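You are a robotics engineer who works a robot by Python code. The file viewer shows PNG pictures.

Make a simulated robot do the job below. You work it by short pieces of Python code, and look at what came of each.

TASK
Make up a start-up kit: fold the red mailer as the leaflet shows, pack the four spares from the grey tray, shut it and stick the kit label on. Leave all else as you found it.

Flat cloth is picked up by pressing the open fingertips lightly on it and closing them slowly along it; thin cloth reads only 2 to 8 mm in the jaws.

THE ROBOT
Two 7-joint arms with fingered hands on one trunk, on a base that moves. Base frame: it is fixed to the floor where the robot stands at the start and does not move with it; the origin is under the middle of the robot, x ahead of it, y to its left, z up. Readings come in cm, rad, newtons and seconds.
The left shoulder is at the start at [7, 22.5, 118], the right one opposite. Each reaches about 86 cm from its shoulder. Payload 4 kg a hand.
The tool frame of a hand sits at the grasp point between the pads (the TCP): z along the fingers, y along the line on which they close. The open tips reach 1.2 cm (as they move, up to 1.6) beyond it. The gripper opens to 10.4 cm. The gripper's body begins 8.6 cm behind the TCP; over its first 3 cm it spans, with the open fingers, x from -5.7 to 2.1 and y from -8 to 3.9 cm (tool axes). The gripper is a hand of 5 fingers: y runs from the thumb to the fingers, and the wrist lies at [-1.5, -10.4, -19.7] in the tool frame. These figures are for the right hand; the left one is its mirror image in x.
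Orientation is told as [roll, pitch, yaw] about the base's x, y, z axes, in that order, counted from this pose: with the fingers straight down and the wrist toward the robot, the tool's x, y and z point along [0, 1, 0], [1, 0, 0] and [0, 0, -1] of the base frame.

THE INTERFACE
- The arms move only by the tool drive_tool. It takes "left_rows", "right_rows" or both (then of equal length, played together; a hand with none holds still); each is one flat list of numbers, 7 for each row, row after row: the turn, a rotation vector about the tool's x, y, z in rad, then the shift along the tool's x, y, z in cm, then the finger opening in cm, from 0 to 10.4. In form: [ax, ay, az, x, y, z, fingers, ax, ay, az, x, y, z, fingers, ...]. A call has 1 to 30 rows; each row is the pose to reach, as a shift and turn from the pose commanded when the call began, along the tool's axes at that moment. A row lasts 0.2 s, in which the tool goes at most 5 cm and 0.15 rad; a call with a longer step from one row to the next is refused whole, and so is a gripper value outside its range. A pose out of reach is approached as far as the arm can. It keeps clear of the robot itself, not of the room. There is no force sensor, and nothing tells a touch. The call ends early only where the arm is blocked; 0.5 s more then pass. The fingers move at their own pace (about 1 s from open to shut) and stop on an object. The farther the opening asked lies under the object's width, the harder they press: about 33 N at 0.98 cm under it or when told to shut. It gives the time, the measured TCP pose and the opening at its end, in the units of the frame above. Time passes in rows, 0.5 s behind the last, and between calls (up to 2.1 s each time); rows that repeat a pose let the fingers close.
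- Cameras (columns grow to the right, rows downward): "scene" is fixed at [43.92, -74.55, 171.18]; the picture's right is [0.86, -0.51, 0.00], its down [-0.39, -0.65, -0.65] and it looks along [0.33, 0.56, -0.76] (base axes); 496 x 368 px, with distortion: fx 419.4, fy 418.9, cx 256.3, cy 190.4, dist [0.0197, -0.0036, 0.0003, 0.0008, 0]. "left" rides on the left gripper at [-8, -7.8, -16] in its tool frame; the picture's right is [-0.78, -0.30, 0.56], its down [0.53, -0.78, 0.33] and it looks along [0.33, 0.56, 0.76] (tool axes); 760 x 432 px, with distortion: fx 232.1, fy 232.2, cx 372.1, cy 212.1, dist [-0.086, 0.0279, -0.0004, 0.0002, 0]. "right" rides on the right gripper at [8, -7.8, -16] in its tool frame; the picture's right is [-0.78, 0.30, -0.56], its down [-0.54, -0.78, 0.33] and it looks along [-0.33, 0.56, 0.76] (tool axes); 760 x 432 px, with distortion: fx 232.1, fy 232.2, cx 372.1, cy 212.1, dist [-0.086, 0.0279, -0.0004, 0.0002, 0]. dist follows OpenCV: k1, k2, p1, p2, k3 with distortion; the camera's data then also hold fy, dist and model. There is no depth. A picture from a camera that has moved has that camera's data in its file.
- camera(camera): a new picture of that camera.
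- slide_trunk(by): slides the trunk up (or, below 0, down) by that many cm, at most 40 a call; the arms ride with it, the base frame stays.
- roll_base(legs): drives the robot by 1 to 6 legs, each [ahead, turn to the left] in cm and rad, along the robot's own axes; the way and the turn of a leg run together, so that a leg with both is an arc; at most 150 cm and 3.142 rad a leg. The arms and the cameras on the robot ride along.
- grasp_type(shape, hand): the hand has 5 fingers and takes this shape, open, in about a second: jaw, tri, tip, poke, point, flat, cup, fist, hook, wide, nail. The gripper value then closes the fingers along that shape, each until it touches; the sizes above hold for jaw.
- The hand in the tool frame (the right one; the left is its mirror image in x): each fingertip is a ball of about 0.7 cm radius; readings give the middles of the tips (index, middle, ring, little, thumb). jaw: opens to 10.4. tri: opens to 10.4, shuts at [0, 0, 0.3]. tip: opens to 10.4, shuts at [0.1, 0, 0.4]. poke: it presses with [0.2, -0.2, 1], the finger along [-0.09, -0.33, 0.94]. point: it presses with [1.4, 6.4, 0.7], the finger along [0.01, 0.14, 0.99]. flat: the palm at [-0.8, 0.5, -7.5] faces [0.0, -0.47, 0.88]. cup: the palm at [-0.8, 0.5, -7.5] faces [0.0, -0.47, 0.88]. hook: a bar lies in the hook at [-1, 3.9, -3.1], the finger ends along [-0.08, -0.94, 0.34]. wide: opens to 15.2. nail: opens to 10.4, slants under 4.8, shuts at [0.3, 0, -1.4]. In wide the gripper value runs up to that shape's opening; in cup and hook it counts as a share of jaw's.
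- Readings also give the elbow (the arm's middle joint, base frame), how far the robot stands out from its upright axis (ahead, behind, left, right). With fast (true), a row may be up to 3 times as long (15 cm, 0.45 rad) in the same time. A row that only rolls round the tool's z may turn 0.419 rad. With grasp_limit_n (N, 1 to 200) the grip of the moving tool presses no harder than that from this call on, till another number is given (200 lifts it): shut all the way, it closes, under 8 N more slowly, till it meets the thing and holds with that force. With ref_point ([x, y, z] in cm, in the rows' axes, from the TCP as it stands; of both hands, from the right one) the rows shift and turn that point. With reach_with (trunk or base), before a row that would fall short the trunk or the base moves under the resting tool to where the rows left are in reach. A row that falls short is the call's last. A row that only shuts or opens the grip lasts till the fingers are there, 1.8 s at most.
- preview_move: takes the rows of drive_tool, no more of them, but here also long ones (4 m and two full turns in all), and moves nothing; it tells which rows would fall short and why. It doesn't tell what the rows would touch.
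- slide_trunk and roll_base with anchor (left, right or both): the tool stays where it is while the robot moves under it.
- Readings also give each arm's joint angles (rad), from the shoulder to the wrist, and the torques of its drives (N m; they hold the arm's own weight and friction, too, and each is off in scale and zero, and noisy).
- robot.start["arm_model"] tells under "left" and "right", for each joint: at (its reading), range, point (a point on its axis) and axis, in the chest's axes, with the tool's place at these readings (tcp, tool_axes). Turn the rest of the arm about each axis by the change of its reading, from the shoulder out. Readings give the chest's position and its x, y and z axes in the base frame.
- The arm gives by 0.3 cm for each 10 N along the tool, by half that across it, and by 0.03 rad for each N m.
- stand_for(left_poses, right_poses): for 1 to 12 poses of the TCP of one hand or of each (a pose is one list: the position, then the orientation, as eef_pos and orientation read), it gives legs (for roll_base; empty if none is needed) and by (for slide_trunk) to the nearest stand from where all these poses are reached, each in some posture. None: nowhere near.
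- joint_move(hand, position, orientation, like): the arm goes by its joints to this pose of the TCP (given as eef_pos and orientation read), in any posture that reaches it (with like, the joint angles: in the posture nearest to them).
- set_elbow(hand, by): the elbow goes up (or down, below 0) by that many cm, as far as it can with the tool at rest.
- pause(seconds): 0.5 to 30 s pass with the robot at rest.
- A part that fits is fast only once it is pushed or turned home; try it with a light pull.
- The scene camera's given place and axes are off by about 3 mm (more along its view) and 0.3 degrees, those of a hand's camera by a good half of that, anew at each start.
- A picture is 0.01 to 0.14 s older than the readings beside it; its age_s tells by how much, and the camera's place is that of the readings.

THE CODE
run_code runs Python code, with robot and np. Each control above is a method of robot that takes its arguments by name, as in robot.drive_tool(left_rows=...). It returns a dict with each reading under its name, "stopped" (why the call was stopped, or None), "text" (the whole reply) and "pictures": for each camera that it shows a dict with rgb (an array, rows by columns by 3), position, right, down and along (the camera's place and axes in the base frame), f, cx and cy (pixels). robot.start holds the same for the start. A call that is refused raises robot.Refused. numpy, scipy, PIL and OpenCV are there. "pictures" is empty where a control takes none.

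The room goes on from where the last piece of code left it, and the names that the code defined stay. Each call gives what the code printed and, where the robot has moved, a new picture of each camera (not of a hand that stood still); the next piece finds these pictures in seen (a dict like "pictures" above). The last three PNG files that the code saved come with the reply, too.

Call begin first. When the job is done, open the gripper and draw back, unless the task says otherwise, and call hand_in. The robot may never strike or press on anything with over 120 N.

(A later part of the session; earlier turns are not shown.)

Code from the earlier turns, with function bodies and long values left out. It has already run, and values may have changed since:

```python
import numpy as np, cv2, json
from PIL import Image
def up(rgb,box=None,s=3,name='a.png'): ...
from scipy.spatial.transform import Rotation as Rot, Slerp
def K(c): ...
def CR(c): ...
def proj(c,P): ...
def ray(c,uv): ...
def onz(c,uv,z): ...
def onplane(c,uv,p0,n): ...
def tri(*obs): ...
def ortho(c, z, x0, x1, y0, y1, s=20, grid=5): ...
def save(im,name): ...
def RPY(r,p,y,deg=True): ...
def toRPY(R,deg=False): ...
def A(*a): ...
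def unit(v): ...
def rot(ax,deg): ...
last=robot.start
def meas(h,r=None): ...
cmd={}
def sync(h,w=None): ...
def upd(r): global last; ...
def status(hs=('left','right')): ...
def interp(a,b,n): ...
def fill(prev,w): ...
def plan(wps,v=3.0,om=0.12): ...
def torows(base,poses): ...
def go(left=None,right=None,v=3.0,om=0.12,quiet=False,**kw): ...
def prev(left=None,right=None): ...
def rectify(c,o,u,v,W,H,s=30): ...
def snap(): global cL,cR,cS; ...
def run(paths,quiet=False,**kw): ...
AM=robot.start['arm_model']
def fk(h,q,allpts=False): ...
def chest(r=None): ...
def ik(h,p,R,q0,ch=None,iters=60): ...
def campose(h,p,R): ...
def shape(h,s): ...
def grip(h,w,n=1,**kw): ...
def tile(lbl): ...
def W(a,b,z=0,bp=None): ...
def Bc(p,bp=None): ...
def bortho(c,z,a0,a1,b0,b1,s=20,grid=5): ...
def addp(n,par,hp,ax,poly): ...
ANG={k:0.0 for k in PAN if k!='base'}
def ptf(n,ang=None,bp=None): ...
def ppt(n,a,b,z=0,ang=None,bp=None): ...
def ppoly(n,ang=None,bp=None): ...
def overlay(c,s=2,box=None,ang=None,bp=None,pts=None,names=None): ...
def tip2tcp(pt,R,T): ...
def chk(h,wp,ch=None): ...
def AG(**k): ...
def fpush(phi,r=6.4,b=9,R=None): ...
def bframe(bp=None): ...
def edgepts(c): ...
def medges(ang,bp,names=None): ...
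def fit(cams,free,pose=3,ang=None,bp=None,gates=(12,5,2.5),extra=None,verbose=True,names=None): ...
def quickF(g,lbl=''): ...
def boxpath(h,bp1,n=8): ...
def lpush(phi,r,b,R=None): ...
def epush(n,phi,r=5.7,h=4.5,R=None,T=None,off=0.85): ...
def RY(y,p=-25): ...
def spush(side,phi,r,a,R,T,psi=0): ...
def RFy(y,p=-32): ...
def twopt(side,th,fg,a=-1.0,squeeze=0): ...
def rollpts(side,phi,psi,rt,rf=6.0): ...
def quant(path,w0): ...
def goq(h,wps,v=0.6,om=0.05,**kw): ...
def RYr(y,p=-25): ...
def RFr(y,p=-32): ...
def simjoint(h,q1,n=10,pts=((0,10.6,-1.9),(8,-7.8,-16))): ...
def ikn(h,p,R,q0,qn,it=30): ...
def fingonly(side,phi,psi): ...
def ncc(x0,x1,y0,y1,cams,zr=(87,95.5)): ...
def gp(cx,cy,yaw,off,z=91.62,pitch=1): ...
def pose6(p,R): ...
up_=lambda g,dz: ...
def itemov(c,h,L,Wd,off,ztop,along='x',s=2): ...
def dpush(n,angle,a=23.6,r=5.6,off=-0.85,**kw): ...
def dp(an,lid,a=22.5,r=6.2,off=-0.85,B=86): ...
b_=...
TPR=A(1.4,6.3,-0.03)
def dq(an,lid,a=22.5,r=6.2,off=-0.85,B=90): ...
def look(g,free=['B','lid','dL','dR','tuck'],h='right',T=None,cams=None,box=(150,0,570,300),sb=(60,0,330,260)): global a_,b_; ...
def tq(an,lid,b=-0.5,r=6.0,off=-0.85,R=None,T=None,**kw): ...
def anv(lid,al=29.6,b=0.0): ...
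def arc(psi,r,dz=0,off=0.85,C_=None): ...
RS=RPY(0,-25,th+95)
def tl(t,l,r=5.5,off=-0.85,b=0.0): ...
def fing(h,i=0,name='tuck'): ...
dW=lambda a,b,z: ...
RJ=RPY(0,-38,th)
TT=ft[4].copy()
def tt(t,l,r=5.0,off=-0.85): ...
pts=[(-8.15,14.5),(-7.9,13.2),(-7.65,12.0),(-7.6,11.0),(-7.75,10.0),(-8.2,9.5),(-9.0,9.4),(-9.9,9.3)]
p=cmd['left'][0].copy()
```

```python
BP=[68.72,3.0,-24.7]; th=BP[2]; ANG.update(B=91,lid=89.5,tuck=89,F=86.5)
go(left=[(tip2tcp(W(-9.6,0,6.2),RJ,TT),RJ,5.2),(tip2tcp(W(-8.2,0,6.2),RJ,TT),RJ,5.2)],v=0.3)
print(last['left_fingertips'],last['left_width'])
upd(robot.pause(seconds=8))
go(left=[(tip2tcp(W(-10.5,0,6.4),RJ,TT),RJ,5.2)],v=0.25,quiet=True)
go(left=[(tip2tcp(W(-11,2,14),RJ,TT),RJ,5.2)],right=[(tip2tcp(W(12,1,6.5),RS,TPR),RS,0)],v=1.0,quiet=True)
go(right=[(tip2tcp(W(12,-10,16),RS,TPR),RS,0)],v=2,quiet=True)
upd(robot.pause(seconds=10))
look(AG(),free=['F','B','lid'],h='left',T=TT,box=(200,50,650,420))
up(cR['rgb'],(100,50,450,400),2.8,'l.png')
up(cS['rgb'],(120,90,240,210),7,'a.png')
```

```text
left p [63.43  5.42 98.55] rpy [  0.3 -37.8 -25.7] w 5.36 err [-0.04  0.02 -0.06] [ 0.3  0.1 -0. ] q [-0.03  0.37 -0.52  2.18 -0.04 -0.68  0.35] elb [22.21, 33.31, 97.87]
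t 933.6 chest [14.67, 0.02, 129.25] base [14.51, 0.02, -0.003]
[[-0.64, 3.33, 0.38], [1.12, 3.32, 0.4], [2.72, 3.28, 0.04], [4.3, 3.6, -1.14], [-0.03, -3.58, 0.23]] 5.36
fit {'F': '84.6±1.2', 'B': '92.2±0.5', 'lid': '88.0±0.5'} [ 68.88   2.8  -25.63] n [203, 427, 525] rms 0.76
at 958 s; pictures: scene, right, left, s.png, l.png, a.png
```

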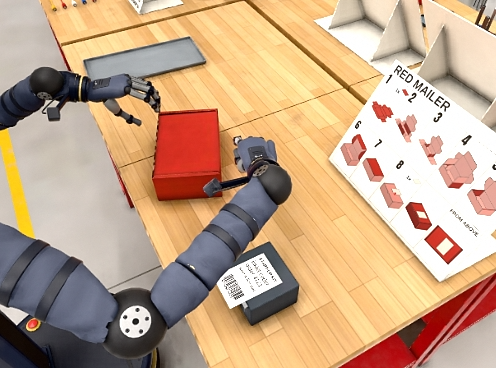

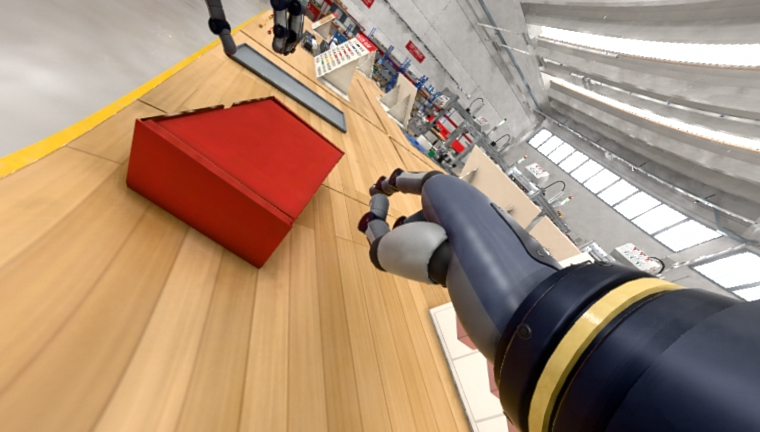

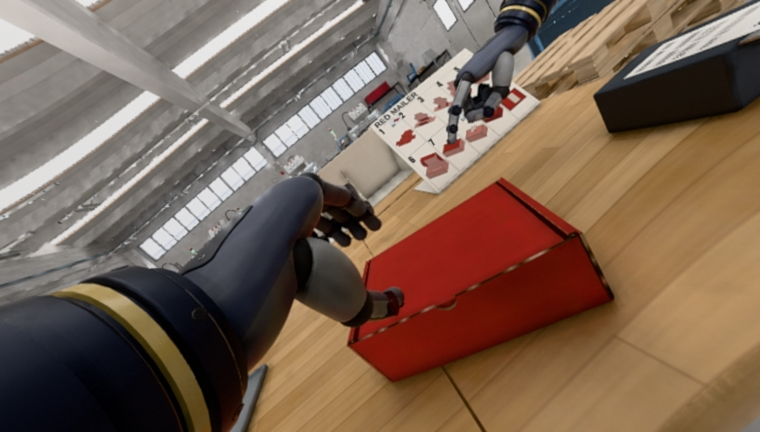

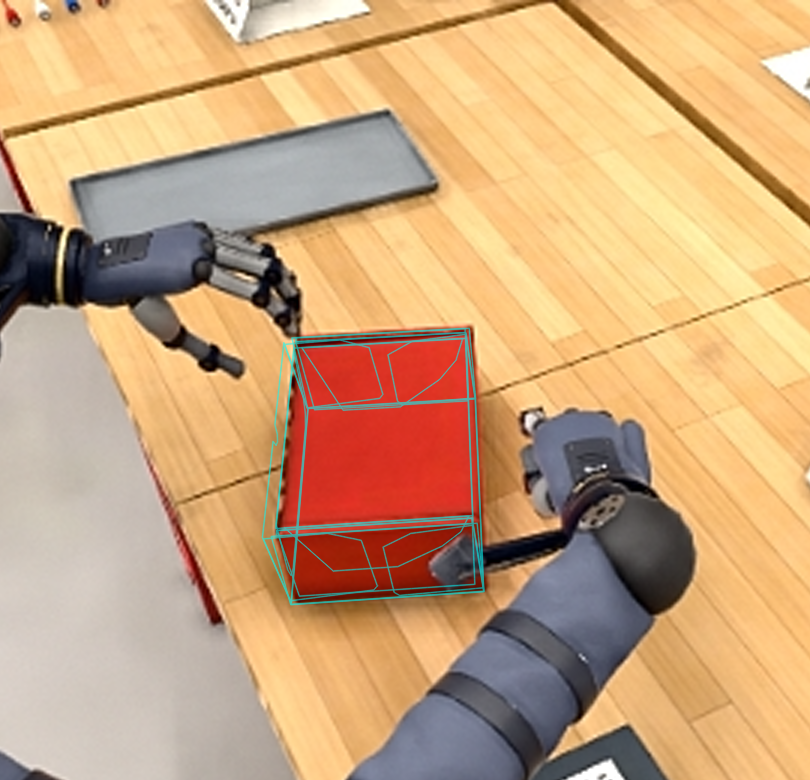

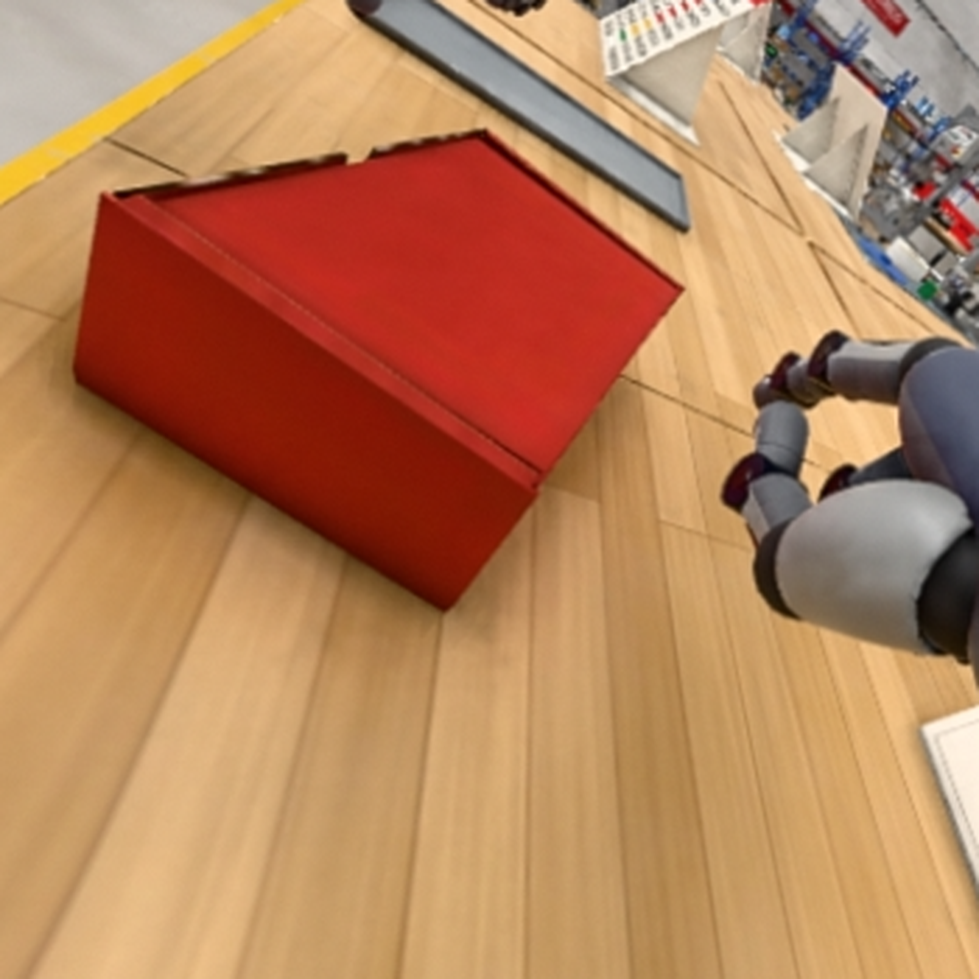

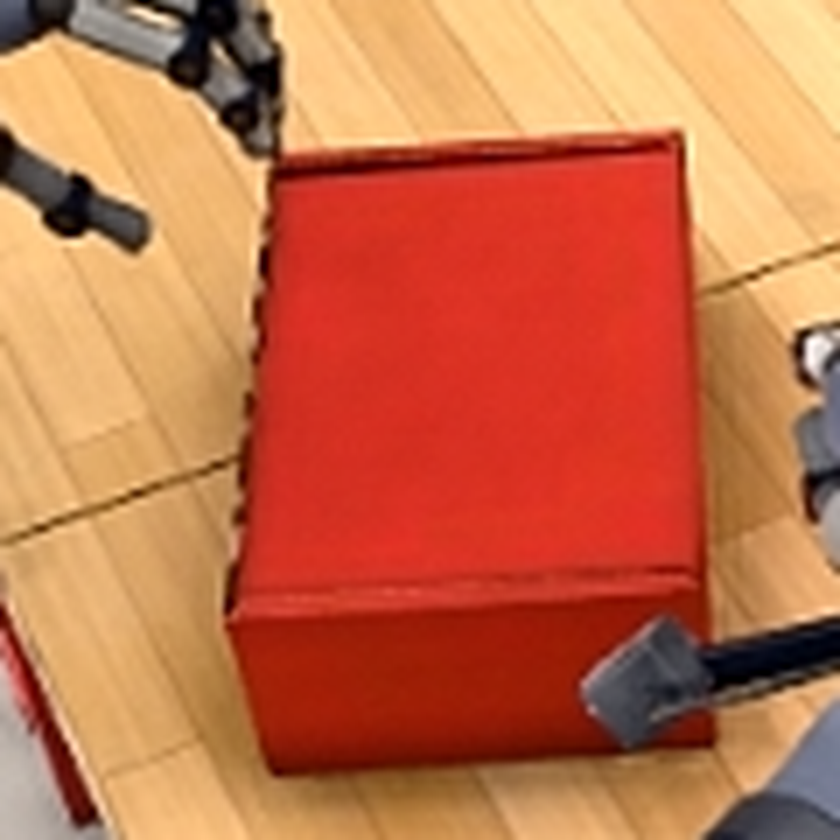

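```python
BP=b_; ANG.update(F=90,B=91,lid=90)
up(cS['rgb'],(200,230,310,335),9,'a.png')
up(cL['rgb'],(580,0,760,150),5,'b.png')
```

```text
at 958 s; pictures: a.png, b.png
```

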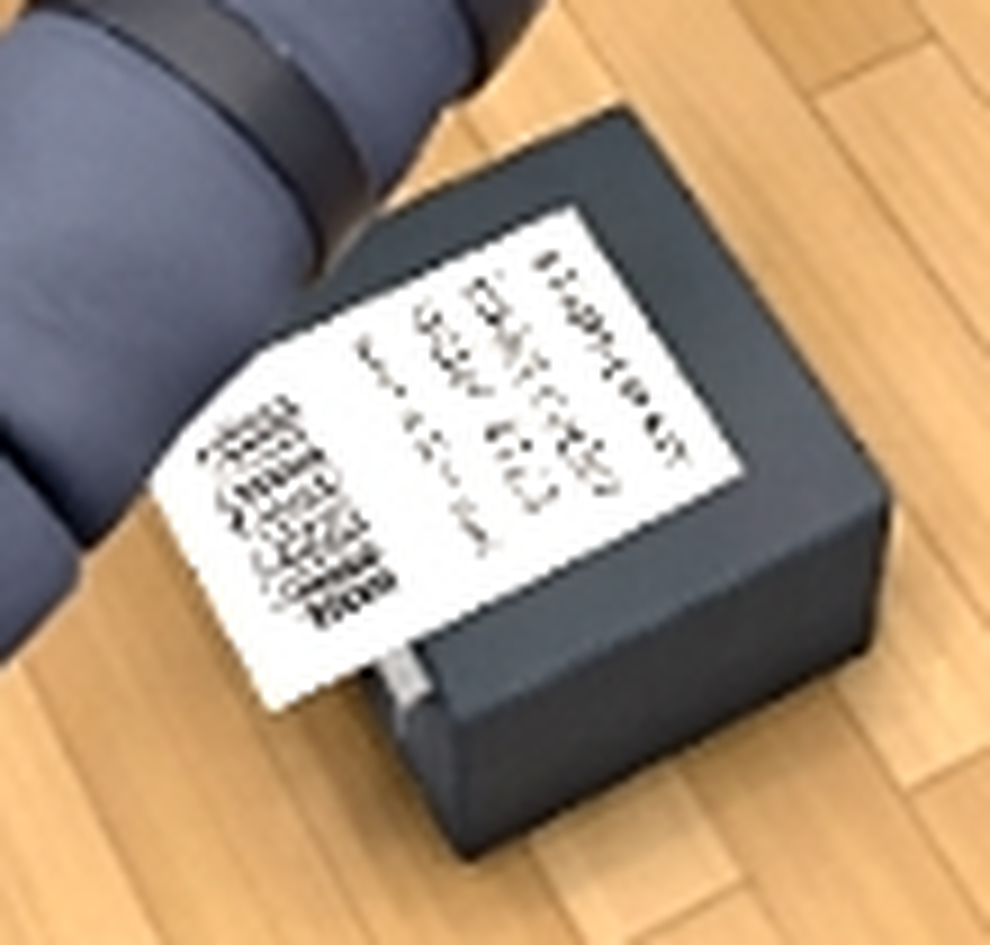

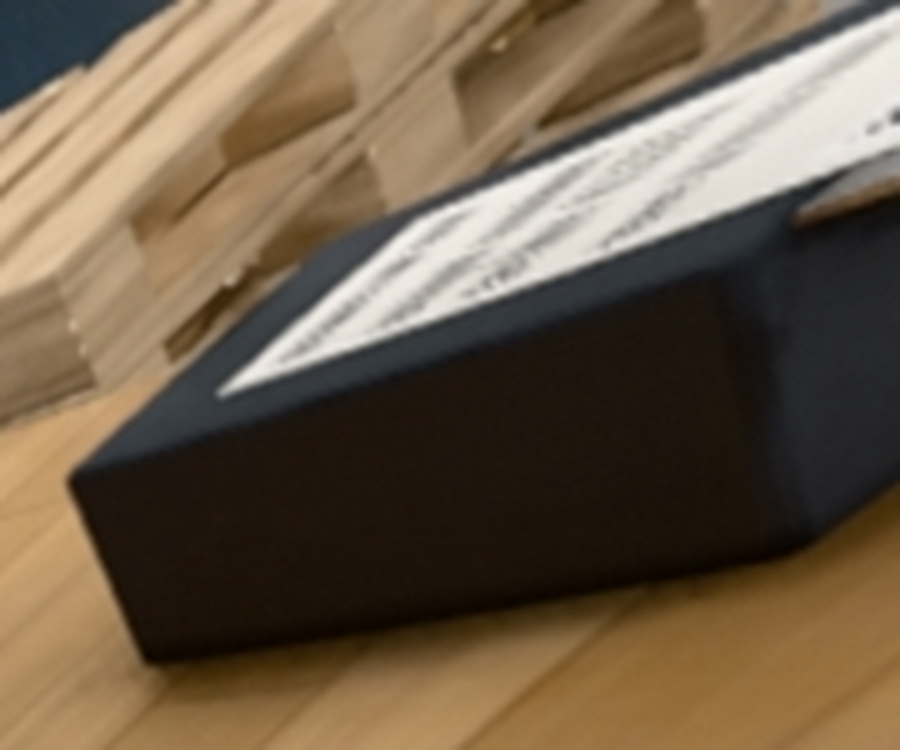

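```python
go(left=[(A(58,30,108),RPY(0,-30,-30),5.2)],v=2.5,quiet=True)
Rv=RPY(0,-15,-28)
w=[(A(80,-22,112),RPY(0,-18,30),0),(A(88,-40,110),Rv,0)]
chk('right',w)
c=campose('right',w[-1][0],Rv); print(c['position'],c['along'])
r=prev(right=w)
if 'every row' in r['text']:
    go(right=w,v=3); snap(); up(cR['rgb'],None,1.6,'r.png')
```

```text
right [ 1.19  0.95 -1.1   1.66  1.22 -0.79  0.17] 0.0 0.0 elb [ 41.3 -48.2 122.7] wr [ 66.9 -31.3 127.5]
right [ 1.24  0.8  -1.1   1.29  0.55 -1.17  1.01] 0.0 0.0 elb [ 45.  -44.8 122.3] wr [ 73.9 -34.2 126.3]
[ 81.55122599 -27.41540035 123.43298051] [ 0.49222517 -0.63891069 -0.59126222]
every row is in reach
right fingertips at the last pose, as now bent (base frame): [[94.2, -41.9, 111.8], [85.8, -40.0, 115.5], [84.7, -41.1, 116.0], [84.1, -42.1, 116.3], [91.1, -39.6, 113.6]]
right p [ 88.27 -40.1  110.04] rpy [  0.3 -15.1 -28. ] w 9.58 err [ 0.27 -0.1   0.04] [ 0.2 -0.3  0.1] q [ 1.21  0.78 -1.03  1.28  0.52 -1.18  0.97] elb [44.93, -44.52, 121.2]
t 963.9 chest [14.67, -0.0, 129.19] base [14.51, 0.02, -0.003]
at 964 s; pictures: scene, right, left, r.png
```

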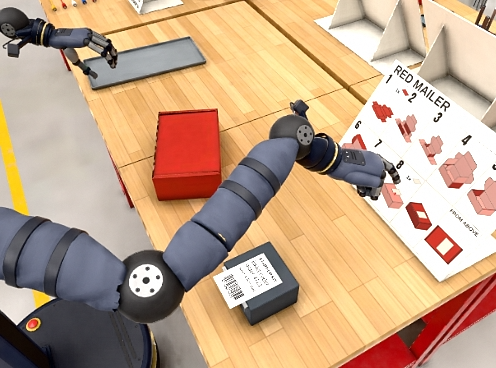

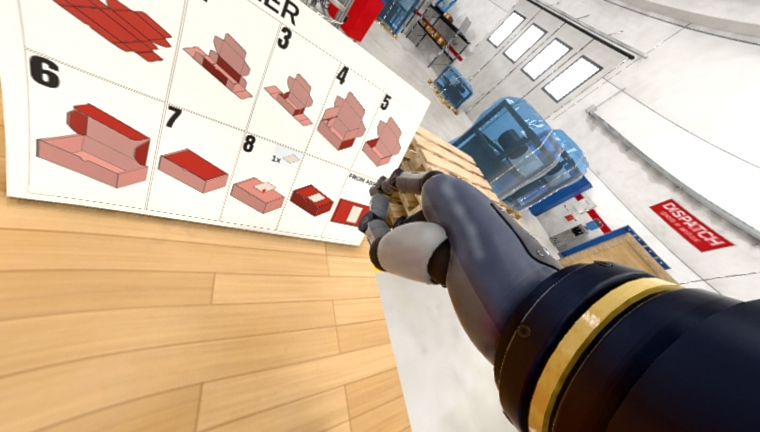

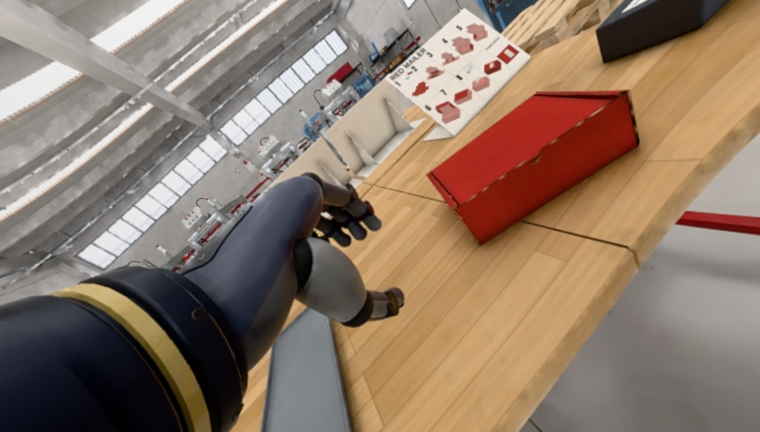

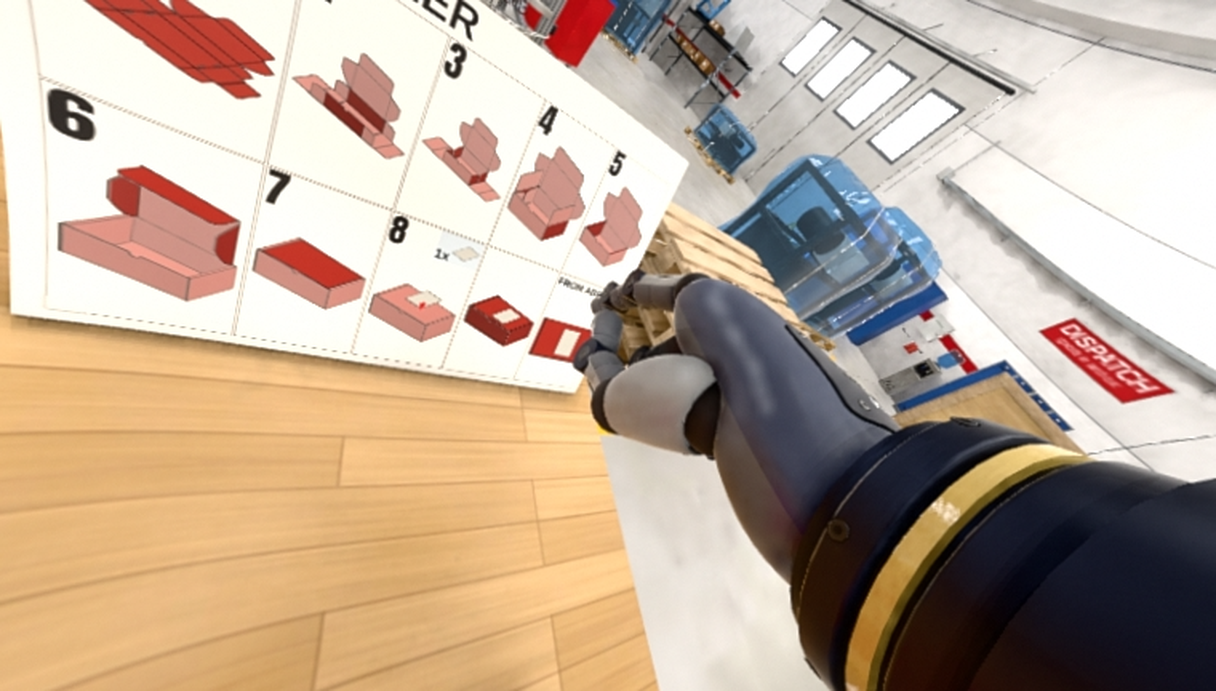

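```python
w=[(A(87,-62,103),RPY(0,-15,-32),0)]
r=prev(right=w)
if 'every row' in r['text']:
    go(right=w,v=3); snap(); up(cR['rgb'],(0,0,420,330),2.8,'r.png')
```

```text
every row is in reach
right fingertips at the last pose, as now bent (base frame): [[93.0, -64.3, 104.8], [84.8, -61.9, 108.5], [83.7, -62.9, 109.0], [82.9, -63.9, 109.4], [90.1, -61.8, 106.6]]
right p [ 87.09 -62.12 103.22] rpy [  0.1 -15.2 -32.1] w 9.58 err [ 0.09 -0.12  0.22] [-0.1 -0.2 -0.1] q [ 1.18  0.82 -0.95  0.63  0.78 -0.69  0.48] elb [44.23, -45.27, 121.49]
t 966.1 chest [14.62, -0.03, 129.25] base [14.51, 0.02, -0.003]
at 966 s; pictures: scene, right, r.png
```

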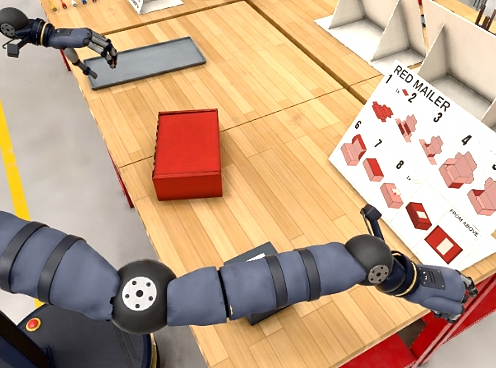

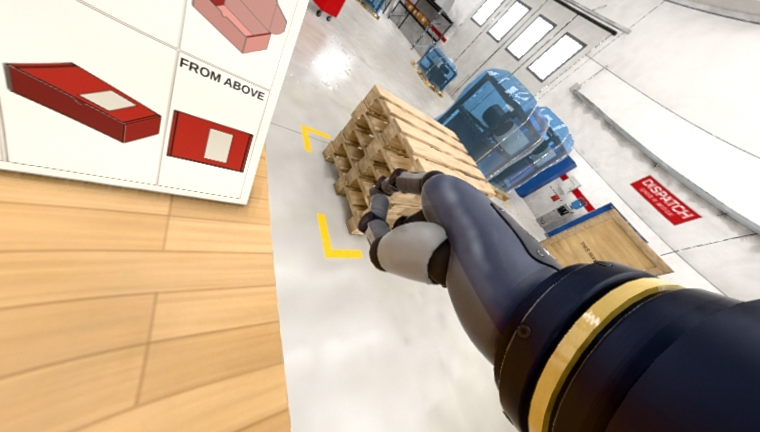

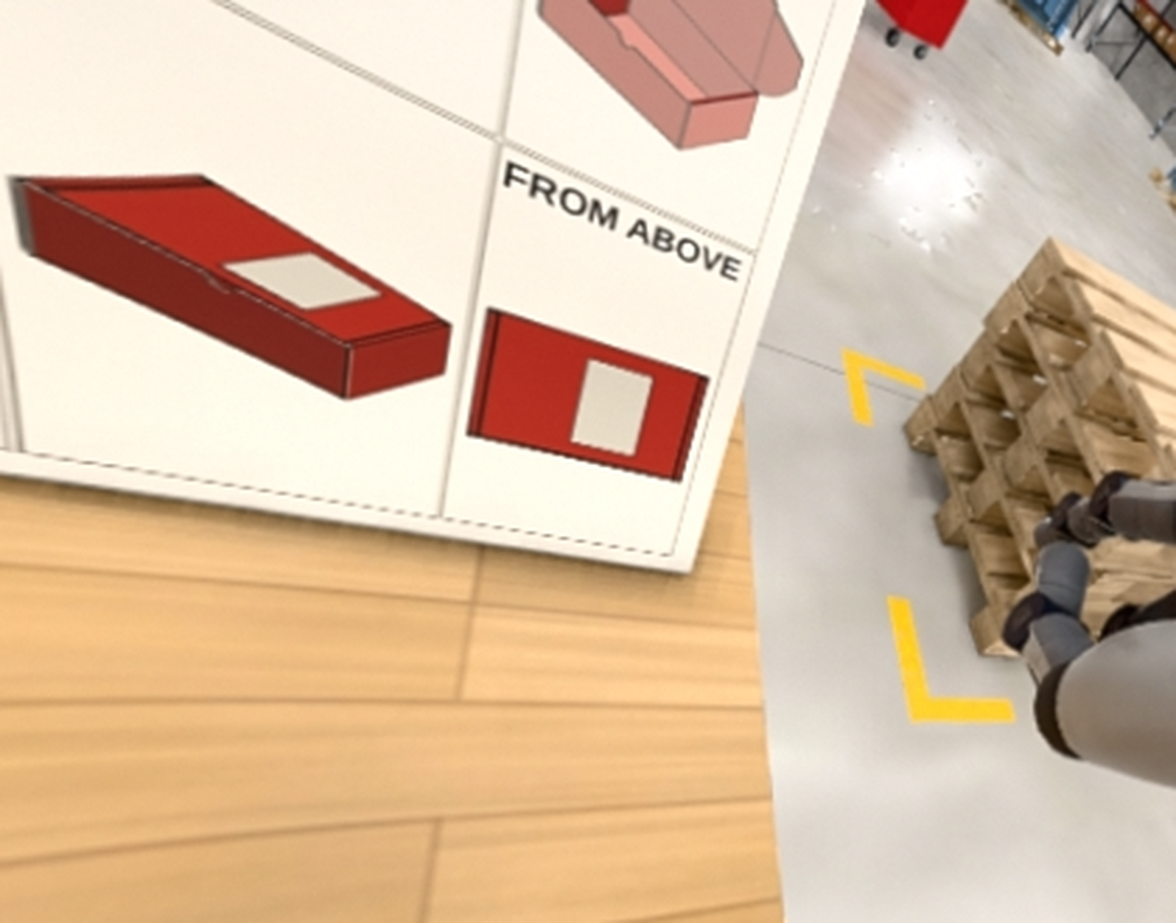

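```python
cLeaf=cR
q=np.array([[488,308],[709,378],[682,482],[468,434]])/2.8
q=q+0.5/2.8-0.5
def nrm(c,uv):
    d=ray(c,uv)@CR(c).T; return d[:,:2]/d[:,2:]
Hm=cv2.getPerspectiveTransform(np.float32([[-12.35,8.15],[12.35,8.15],[12.35,-8.15],[-12.35,-8.15]]),nrm(cLeaf,q).astype(np.float32))
s=35
X,Y=np.meshgrid(np.arange(-14,14,1/s),np.arange(10,-10,-1/s))
P_=np.c_[X.ravel(),Y.ravel(),np.ones(X.size)]@Hm.T; P_=P_/P_[:,2:]
uv=proj(cLeaf,np.array(cLeaf['position'])+20*P_@CR(cLeaf)).reshape(X.shape+(2,)).astype(np.float32)
im=cv2.remap(cLeaf['rgb'],uv[...,0],uv[...,1],cv2.INTER_CUBIC); save(im,'a.png')
g=im[...,1].astype(float)
row=g[int(7*s):int(13*s)].mean(0); col=g[:,int(14*s):int(18*s)].mean(1)
for nm,v,ax in [('x',row,X[0]),('y',col,Y[:,0])]:
    i=np.where(np.diff((v>125).astype(int))!=0)[0]; print(nm,ax[i].round(2))
```

```text
x [-12.49  -1.86   5.6   12.2 ]
y [ 8.26  5.8  -5.97 -8.29]
at 966 s; pictures: a.png
```

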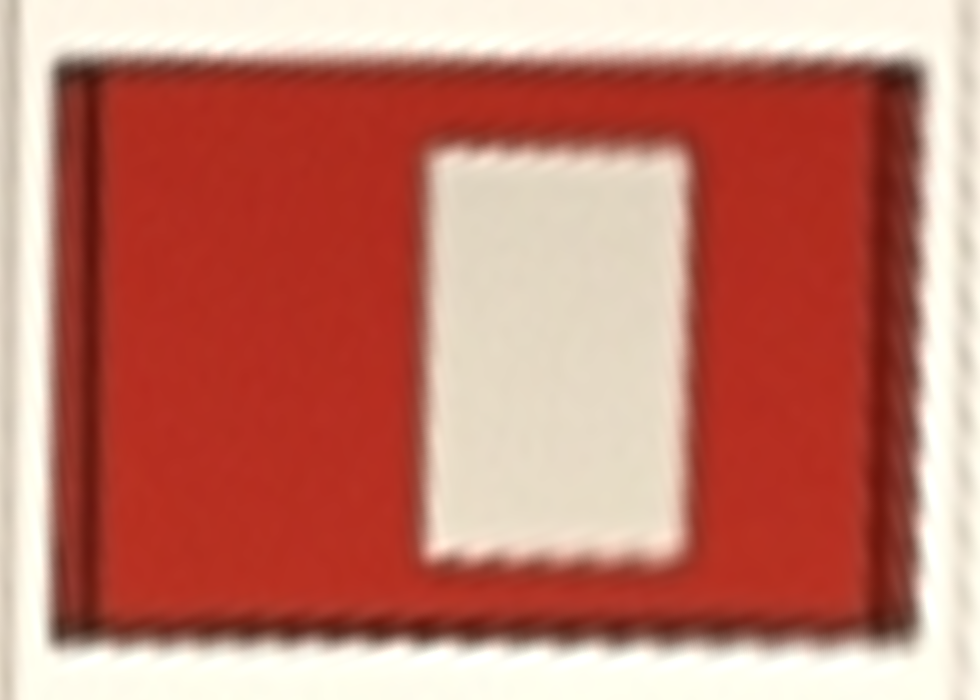

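```python
w=[(A(76,-50,112),RPY(0,-10,-10),0),(A(68,-45,108),RPY(0,-8,0),0)]
r=prev(right=w); assert 'every row' in r['text']
go(right=w,v=3,quiet=True)
shape('right','jaw'); cmd['right'][2]=10.4
snap(); cV1=cR; cS1=cS
up(cR['rgb'],(100,100,500,432),2.8,'r.png')
w=[(A(60,-47,104),RPY(0,-35,-5),10.4)]
chk('right',w+[(A(53,-40,99),RPY(0,-80,0))])
r=prev(right=w); assert 'every row' in r['text']
```

```text
every row is in reach
right fingertips at the last pose, as now bent (base frame): [[74.4, -43.8, 109.0], [66.7, -46.1, 113.6], [66.3, -47.6, 114.2], [66.3, -48.8, 114.6], [70.9, -43.3, 111.2]]
right [ 1.73  1.91 -2.23  2.15 -0.46 -0.4   1.83] 0.0 0.0 elb [ 12.6 -54.2 126.6] wr [ 40.1 -46.8 114.2]
right [ 0.88  1.25 -2.32  1.8  -1.52 -1.95  2.65] 0.01 0.0 elb [ 29.8 -53.4 120.8] wr [ 31.8 -41.5  92.1]
every row is in reach
right fingertips at the last pose, as now bent (base frame): [[65.2, -47.0, 107.1], [65.2, -48.7, 107.1], [64.8, -50.2, 107.5], [63.4, -51.7, 108.9], [55.5, -46.7, 100.5]]
at 972 s; pictures: scene, right, r.png
```

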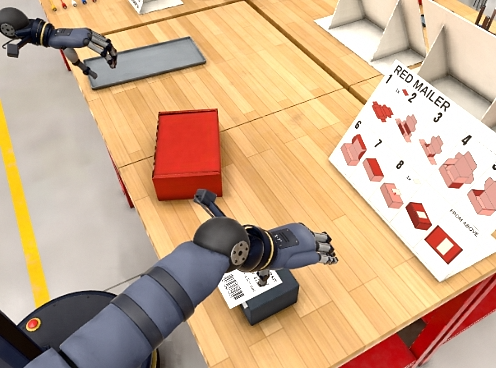

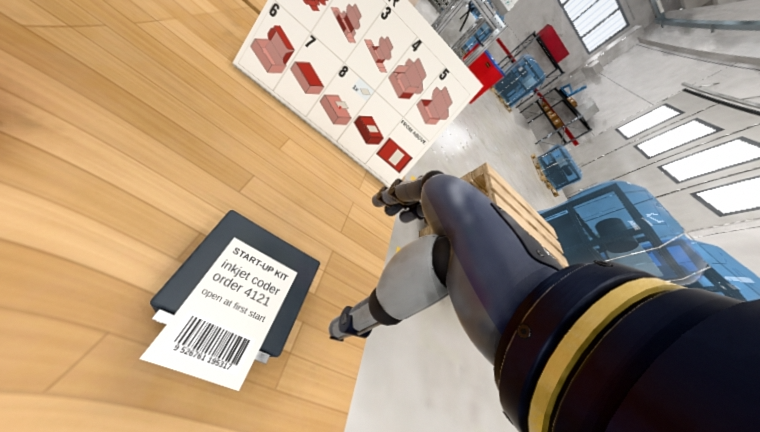

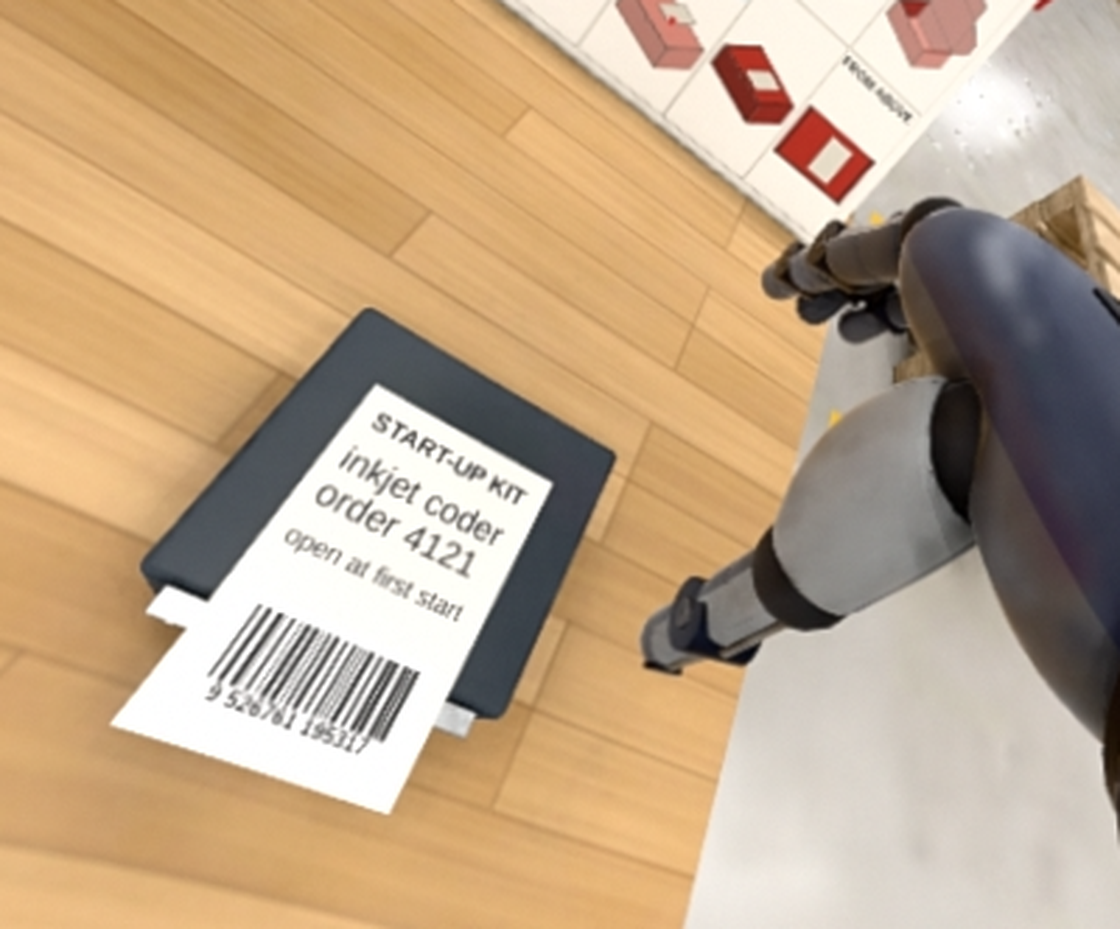

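```python
def px(p,o,s): return (np.array(p)+0.5)/s-0.5+np.array(o)
Lr={'FL':(376,385),'FR':(552,484),'NR':(389,813),'NL':(110,724)}
Ls={'FL':(572,205),'FR':(745,470),'NR':(275,713)}
for k in Ls: print(k,tri((cV1,px(Lr[k],(100,100),2.8)),(cS1,px(Ls[k],(200,230),9))))
Dr={'FL':(368,309),'FR':(615,455),'NR':(500,716)}; Ds={'FL':(622,103),'FR':(888,495),'NR':(455,718)}
for k in Ds: print('disp',k,tri((cV1,px(Dr[k],(100,100),2.8)),(cS1,px(Ds[k],(200,230),9))))
print(onz(cS1,px((470,860),(200,230),9),90),onz(cS1,px((868,650),(200,230),9),90))
w=[(A(62,-30,108),RPY(-10,-12,-12),10.4)]
chk('right',w); c=campose('right',*w[0][:2]); print(c['position'],proj(c,A(64,-40,98)))
r=prev(right=w); assert 'every row' in r['text']
```

```text
FL (array([ 68.83, -35.14,  97.53]), array([0.11, 0.11]))
FR (array([ 68.61, -42.75,  97.47]), array([0.09, 0.09]))
NR (array([ 57.21, -42.45,  97.51]), array([0.06, 0.06]))
disp FL (array([ 71.43, -33.2 ,  97.27]), array([0.07, 0.07]))
disp FR (array([ 71.05, -44.76,  97.35]), array([0.02, 0.02]))
disp NR (array([ 60.43, -44.45,  97.47]), array([0., 0.]))
[[ 60.71360021 -44.45624473  90.        ]] [[ 71.13572937 -44.81774604  90.        ]]
right [ 0.92  1.17 -1.01  2.39  0.49 -1.63  1.22] 0.01 0.0 elb [ 33.8 -52.3 121.3] wr [ 48.4 -25.1 125.1]
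[ 53.92165271 -17.30727262 120.4112359 ] [[366.65131078 285.63459213]]
every row is in reach
right fingertips at the last pose, as now bent (base frame): [[68.0, -30.8, 108.9], [67.7, -32.5, 109.1], [67.2, -33.9, 109.7], [66.3, -35.0, 111.8], [56.6, -29.0, 106.6]]
at 975 s; pictures: scene
```

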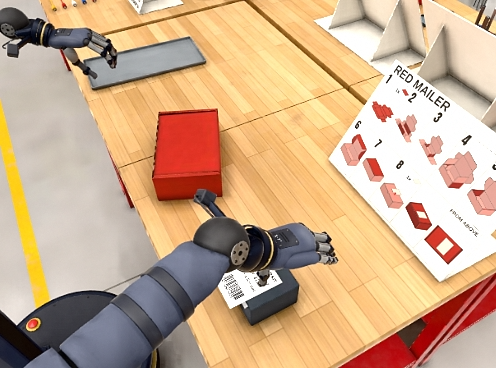

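```python
for k in Lr: print(k,onz(cV1,px(Lr[k],(100,100),2.8),97.5).round(2))
print('plate',onz(cV1,px((150,612),(100,100),2.8),97.3).round(2),onz(cV1,px((468,736),(100,100),2.8),97.3).round(2))
print(np.array(AM['right']['range']).round(2).tolist())
Rz=lambda d: Rot.from_euler('z',d,degrees=True).as_matrix()
Ry=lambda d: Rot.from_euler('y',d,degrees=True).as_matrix()
cp,cr=chest()
qn=[0,0.4,-0.3,1.6,0,0.4,0]
for dx,dz in [(0,0),(-8,-8)]:
  ch=(cp+A(dx,0,dz),cr)
  for de in [0,20,30]:
    print('---',dx,dz,de)
    Rg=RPY(0,-80,de)
    for nm,p,R in [('pre',A(52,-39-de*0.1,98),Rz(-1.5)@Rg),('pick',A(58.3,-38.65,97.5),Rz(-1.5)@Rg),('place',W(-4,-2,12.5),Rz(th)@Ry(24)@Rg)]:
        q=np.array(qn,float)
        for k in range(25):
            q=q+(np.array(qn)-q)*0.3; q,e1,e2,pts=ik('right',p,R,q,ch)
        print(nm,q.round(2),round(e1,2),round(e2,3),'elb',pts[3].round(0),'wr',pts[5].round(0))
```

```text
FL [[ 68.73 -35.15  97.5 ]]
FR [[ 68.51 -42.74  97.5 ]]
NR [[ 57.15 -42.43  97.5 ]]
NL [[ 57.35 -34.83  97.5 ]]
plate [[ 59.83 -33.84  97.3 ]] [[ 59.61 -43.76  97.3 ]]
[[-1.15, 2.97], [-0.4, 2.57], [-2.57, 2.57], [0.03, 2.51], [-2.86, 2.86], [-2.01, 2.01], [-3.0, 3.0]]
--- 0 0 0
pre [-0.7   0.35  0.26  1.8   0.3   0.87  0.17] 0.0 0.0 elb [  3. -34. 104.] wr [ 31. -40.  91.]
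pick [-0.51  0.37  0.2   1.72  0.29  0.78  0.15] 0.01 0.0 elb [  8. -35. 102.] wr [ 37. -40.  91.]
place [-0.07 -0.36 -0.77  1.64  1.31  1.14 -1.83] 0.0 0.0 elb [ 21. -10.  99.] wr [ 44.  11. 105.]
--- 0 0 20
pre [-0.69  0.69  0.19  1.59  0.31  1.12  0.45] 0.0 0.0 elb [  7. -44. 109.] wr [ 32. -49.  91.]
pick [-0.48  0.69  0.06  1.54  0.3   1.01  0.42] 0.01 0.0 elb [ 12. -44. 106.] wr [ 39. -47.  91.]
place [-0.25 -0.31 -0.63  1.86 -1.77 -0.62  1.41] 0.01 0.001 elb [ 15. -12.  99.] wr [ 42.   3. 104.]
--- 0 0 30
pre [-0.63  0.83  0.11  1.45  0.3   1.27  0.58] 0.0 0.0 elb [ 10. -47. 110.] wr [ 34. -53.  91.]
pick [-0.41  0.81 -0.04  1.43  0.28  1.15  0.55] 0.02 0.0 elb [ 15. -46. 107.] wr [ 40. -50.  91.]
place [-0.34 -0.36 -0.48  1.93 -1.8  -0.27  1.49] 0.0 0.0 elb [ 13. -10. 100.] wr [ 42.  -0. 103.]
--- -8 -8 0
pre [-0.52  0.38  0.32  1.97  0.3   0.51  0.2 ] 0.02 0.0 elb [  0. -35.  94.] wr [ 31. -40.  91.]
pick [-0.31  0.39  0.23  1.83  0.28  0.45  0.17] 0.0 0.0 elb [  6. -36.  92.] wr [ 37. -40.  91.]
place [ 0.26 -0.39 -0.72  1.6  -1.55 -1.19  1.08] 0.0 0.0 elb [23. -9. 93.] wr [ 44.  11. 105.]
--- -8 -8 20
pre [-0.56  0.77  0.25  1.74  0.35  0.82  0.51] 0.0 0.0 elb [  3. -46. 101.] wr [ 32. -49.  91.]
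pick [-0.3   0.77  0.08  1.65  0.34  0.73  0.48] 0.01 0.0 elb [  8. -46.  98.] wr [ 39. -47.  91.]
place [ 0.05 -0.39 -0.55  1.83 -1.35 -0.67  0.98] 0.0 0.0 elb [17. -9. 91.] wr [ 42.   3. 104.]
--- -8 -8 30
pre [-0.52  0.93  0.17  1.59  0.34  1.01  0.66] 0.0 0.0 elb [  6. -49. 103.] wr [ 34. -53.  91.]
pick [-0.23  0.9  -0.04  1.52  0.32  0.91  0.63] 0.02 0.0 elb [ 11. -48. 101.] wr [ 40. -50.  91.]
place [ 0.01 -0.37 -0.47  1.9  -1.05 -0.47  0.8 ] 0.01 0.0 elb [ 16. -10.  91.] wr [ 42.  -0. 103.]
at 975 s; pictures: none, as the robot has not moved
```

```python
shape('right','point')
RQ=RPY(0,-35,25)
p0=W(-11,-9.8,5); print(p0)
w=[(A(62,-24,108),RPY(0,-18,20),0),(tip2tcp(p0+A(0,0,8),RQ,TPR),RQ,0),(tip2tcp(p0,RQ,TPR),RQ,0)]
d1=Rz(-14)@A(1,0,0)
w2=[(tip2tcp(p0+9*d1,RQ,TPR),RQ,0)]
chk('right',w+w2)
r=prev(right=w+w2)
if 'every row' in r['text']:
    go(right=w,v=2.5); go(right=w2,v=0.6)
    snap(); a_,b_=fit([cS,cR,cL],[],3,ANG,bp=[71,2,-10])
    save(overlay(cS,3,(60,40,330,300),a_,b_),'s.png')
```

```text
[54.7219929  -1.27845277 95.        ]
right [ 0.84  1.41 -1.02  2.37  0.67 -0.79  0.9 ] 0.0 0.0 elb [ 27.7 -54.8 125.3] wr [ 47.5 -30.9 123.5]
right [ 0.15  0.78 -1.18  2.49 -0.64 -1.05  1.12] 0.0 0.0 elb [ 26.1 -44.3 104.8] wr [ 33.3 -14.5 109.5]
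right [ 0.04  0.76 -1.18  2.26 -0.86 -0.87  1.32] 0.0 0.0 elb [ 23.6 -43.9 104.1] wr [ 33.3 -14.5 101.5]
right [ 0.24  0.77 -1.1   2.12 -0.63 -0.74  1.32] 0.0 0.0 elb [ 28.4 -44.3 105.3] wr [ 42.  -16.7 101.5]
right hand would fall short: row 2, 3 (row 2: joint 4 at its end (1 is at the shoulder); short by 15.6 cm and 0.209 rad; another posture of the arm reaches the last pose; with reach_with the robot looks for a place from which the rows are in reach)
right fingertips at the last pose, as now bent (base frame): [[63.8, -3.6, 95.1], [56.8, -9.5, 95.1], [57.0, -11.0, 95.4], [57.3, -12.3, 95.9], [60.5, -4.8, 95.6]]
at 978 s; pictures: scene
```

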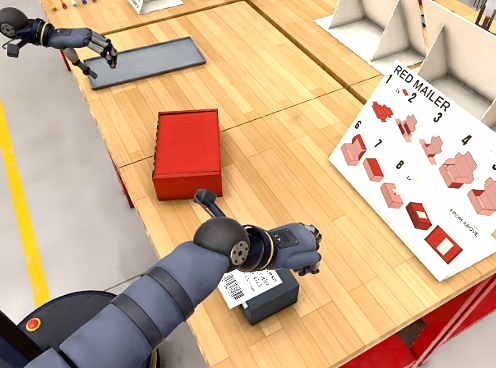

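```python
r=upd(robot.roll_base(legs=[[-9,0]])); sync('left'); sync('right'); cmd['left'][2]=5.2; cmd['right'][2]=0
status()
w=[(A(56,-24,106),RPY(0,-22,20),0),(tip2tcp(p0+A(0,0,7),RQ,TPR),RQ,0),(tip2tcp(p0,RQ,TPR),RQ,0)]
chk('right',w+w2)
r=prev(right=w+w2)
if 'every row' in r['text']:
    go(right=w,v=2.5); go(right=w2,v=0.6)
    snap(); a_,b_=fit([cS,cR,cL],[],3,ANG,bp=[71,2,-10])
    save(overlay(cS,3,(60,40,330,300),a_,b_),'s.png')
```

```text
left p [ 48.87  30.08 108.1 ] rpy [  0.3 -29.9 -30.3] w 5.18 err [0. 0. 0.] [0. 0. 0.] q [-0.94  1.23  0.7   2.32  1.29 -0.35 -0.05] elb [5.78, 53.79, 121.96]
right p [ 59.06 -45.13 108.21] rpy [ 0.1 -8.3 -0.1] w 0.0 err [0. 0. 0.] [0. 0. 0.] q [ 0.9   1.51 -0.97  1.87  1.17 -0.79  0.5 ] elb [16.33, -55.45, 127.95]
t 979.9 chest [5.36, -0.04, 129.1] base [5.49, -0.04, 0.003]
right [ 0.79  1.34 -1.05  2.27  0.52 -0.69  0.95] 0.02 0.001 elb [ 19.8 -54.2 123.3] wr [ 40.5 -31.2 120.4]
right [ 0.45  0.77 -1.2   2.28 -0.41 -0.96  1.21] 0.0 0.0 elb [ 24.1 -44.1 107. ] wr [ 33.3 -14.5 108.5]
right [ 0.34  0.73 -1.21  2.09 -0.63 -0.81  1.34] 0.0 0.0 elb [ 21.7 -43.1 105. ] wr [ 33.3 -14.5 101.5]
right [ 0.51  0.71 -1.17  1.89 -0.46 -0.64  1.34] 0.02 0.0 elb [ 25.9 -42.7 106.7] wr [ 42.  -16.7 101.5]
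every row is in reach
right fingertips at the last pose, as now bent (base frame): [[63.6, -3.4, 94.9], [56.5, -9.4, 95.5], [56.7, -11.0, 95.8], [56.9, -12.2, 96.2], [59.7, -4.8, 95.2]]
right p [50.99 -4.58 91.31] rpy [  0.1 -34.8  24.9] w 0.0 err [ 0.34  0.14 -0.05] [-0.   0.2 -0. ] q [ 0.28  0.71 -1.15  2.09 -0.61 -0.78  1.29] elb [20.62, -42.8, 104.34]
t 984.5 chest [5.63, 0.06, 129.22] base [5.51, -0.04, 0.003]
right p [59.61 -6.94 91.28] rpy [ -0.1 -34.8  25. ] w 9.62 err [ 0.23 -0.04 -0.08] [-0.2  0.2 -0. ] q [ 0.47  0.7  -1.12  1.88 -0.44 -0.62  1.29] elb [25.5, -42.42, 106.0]
t 987.9 chest [5.63, 0.04, 129.2] base [5.51, -0.04, 0.003]
fit {} [73.14  2.39 -4.66] n [208, 192, 275] rms 0.94
at 988 s; pictures: scene, right, left, s.png
```

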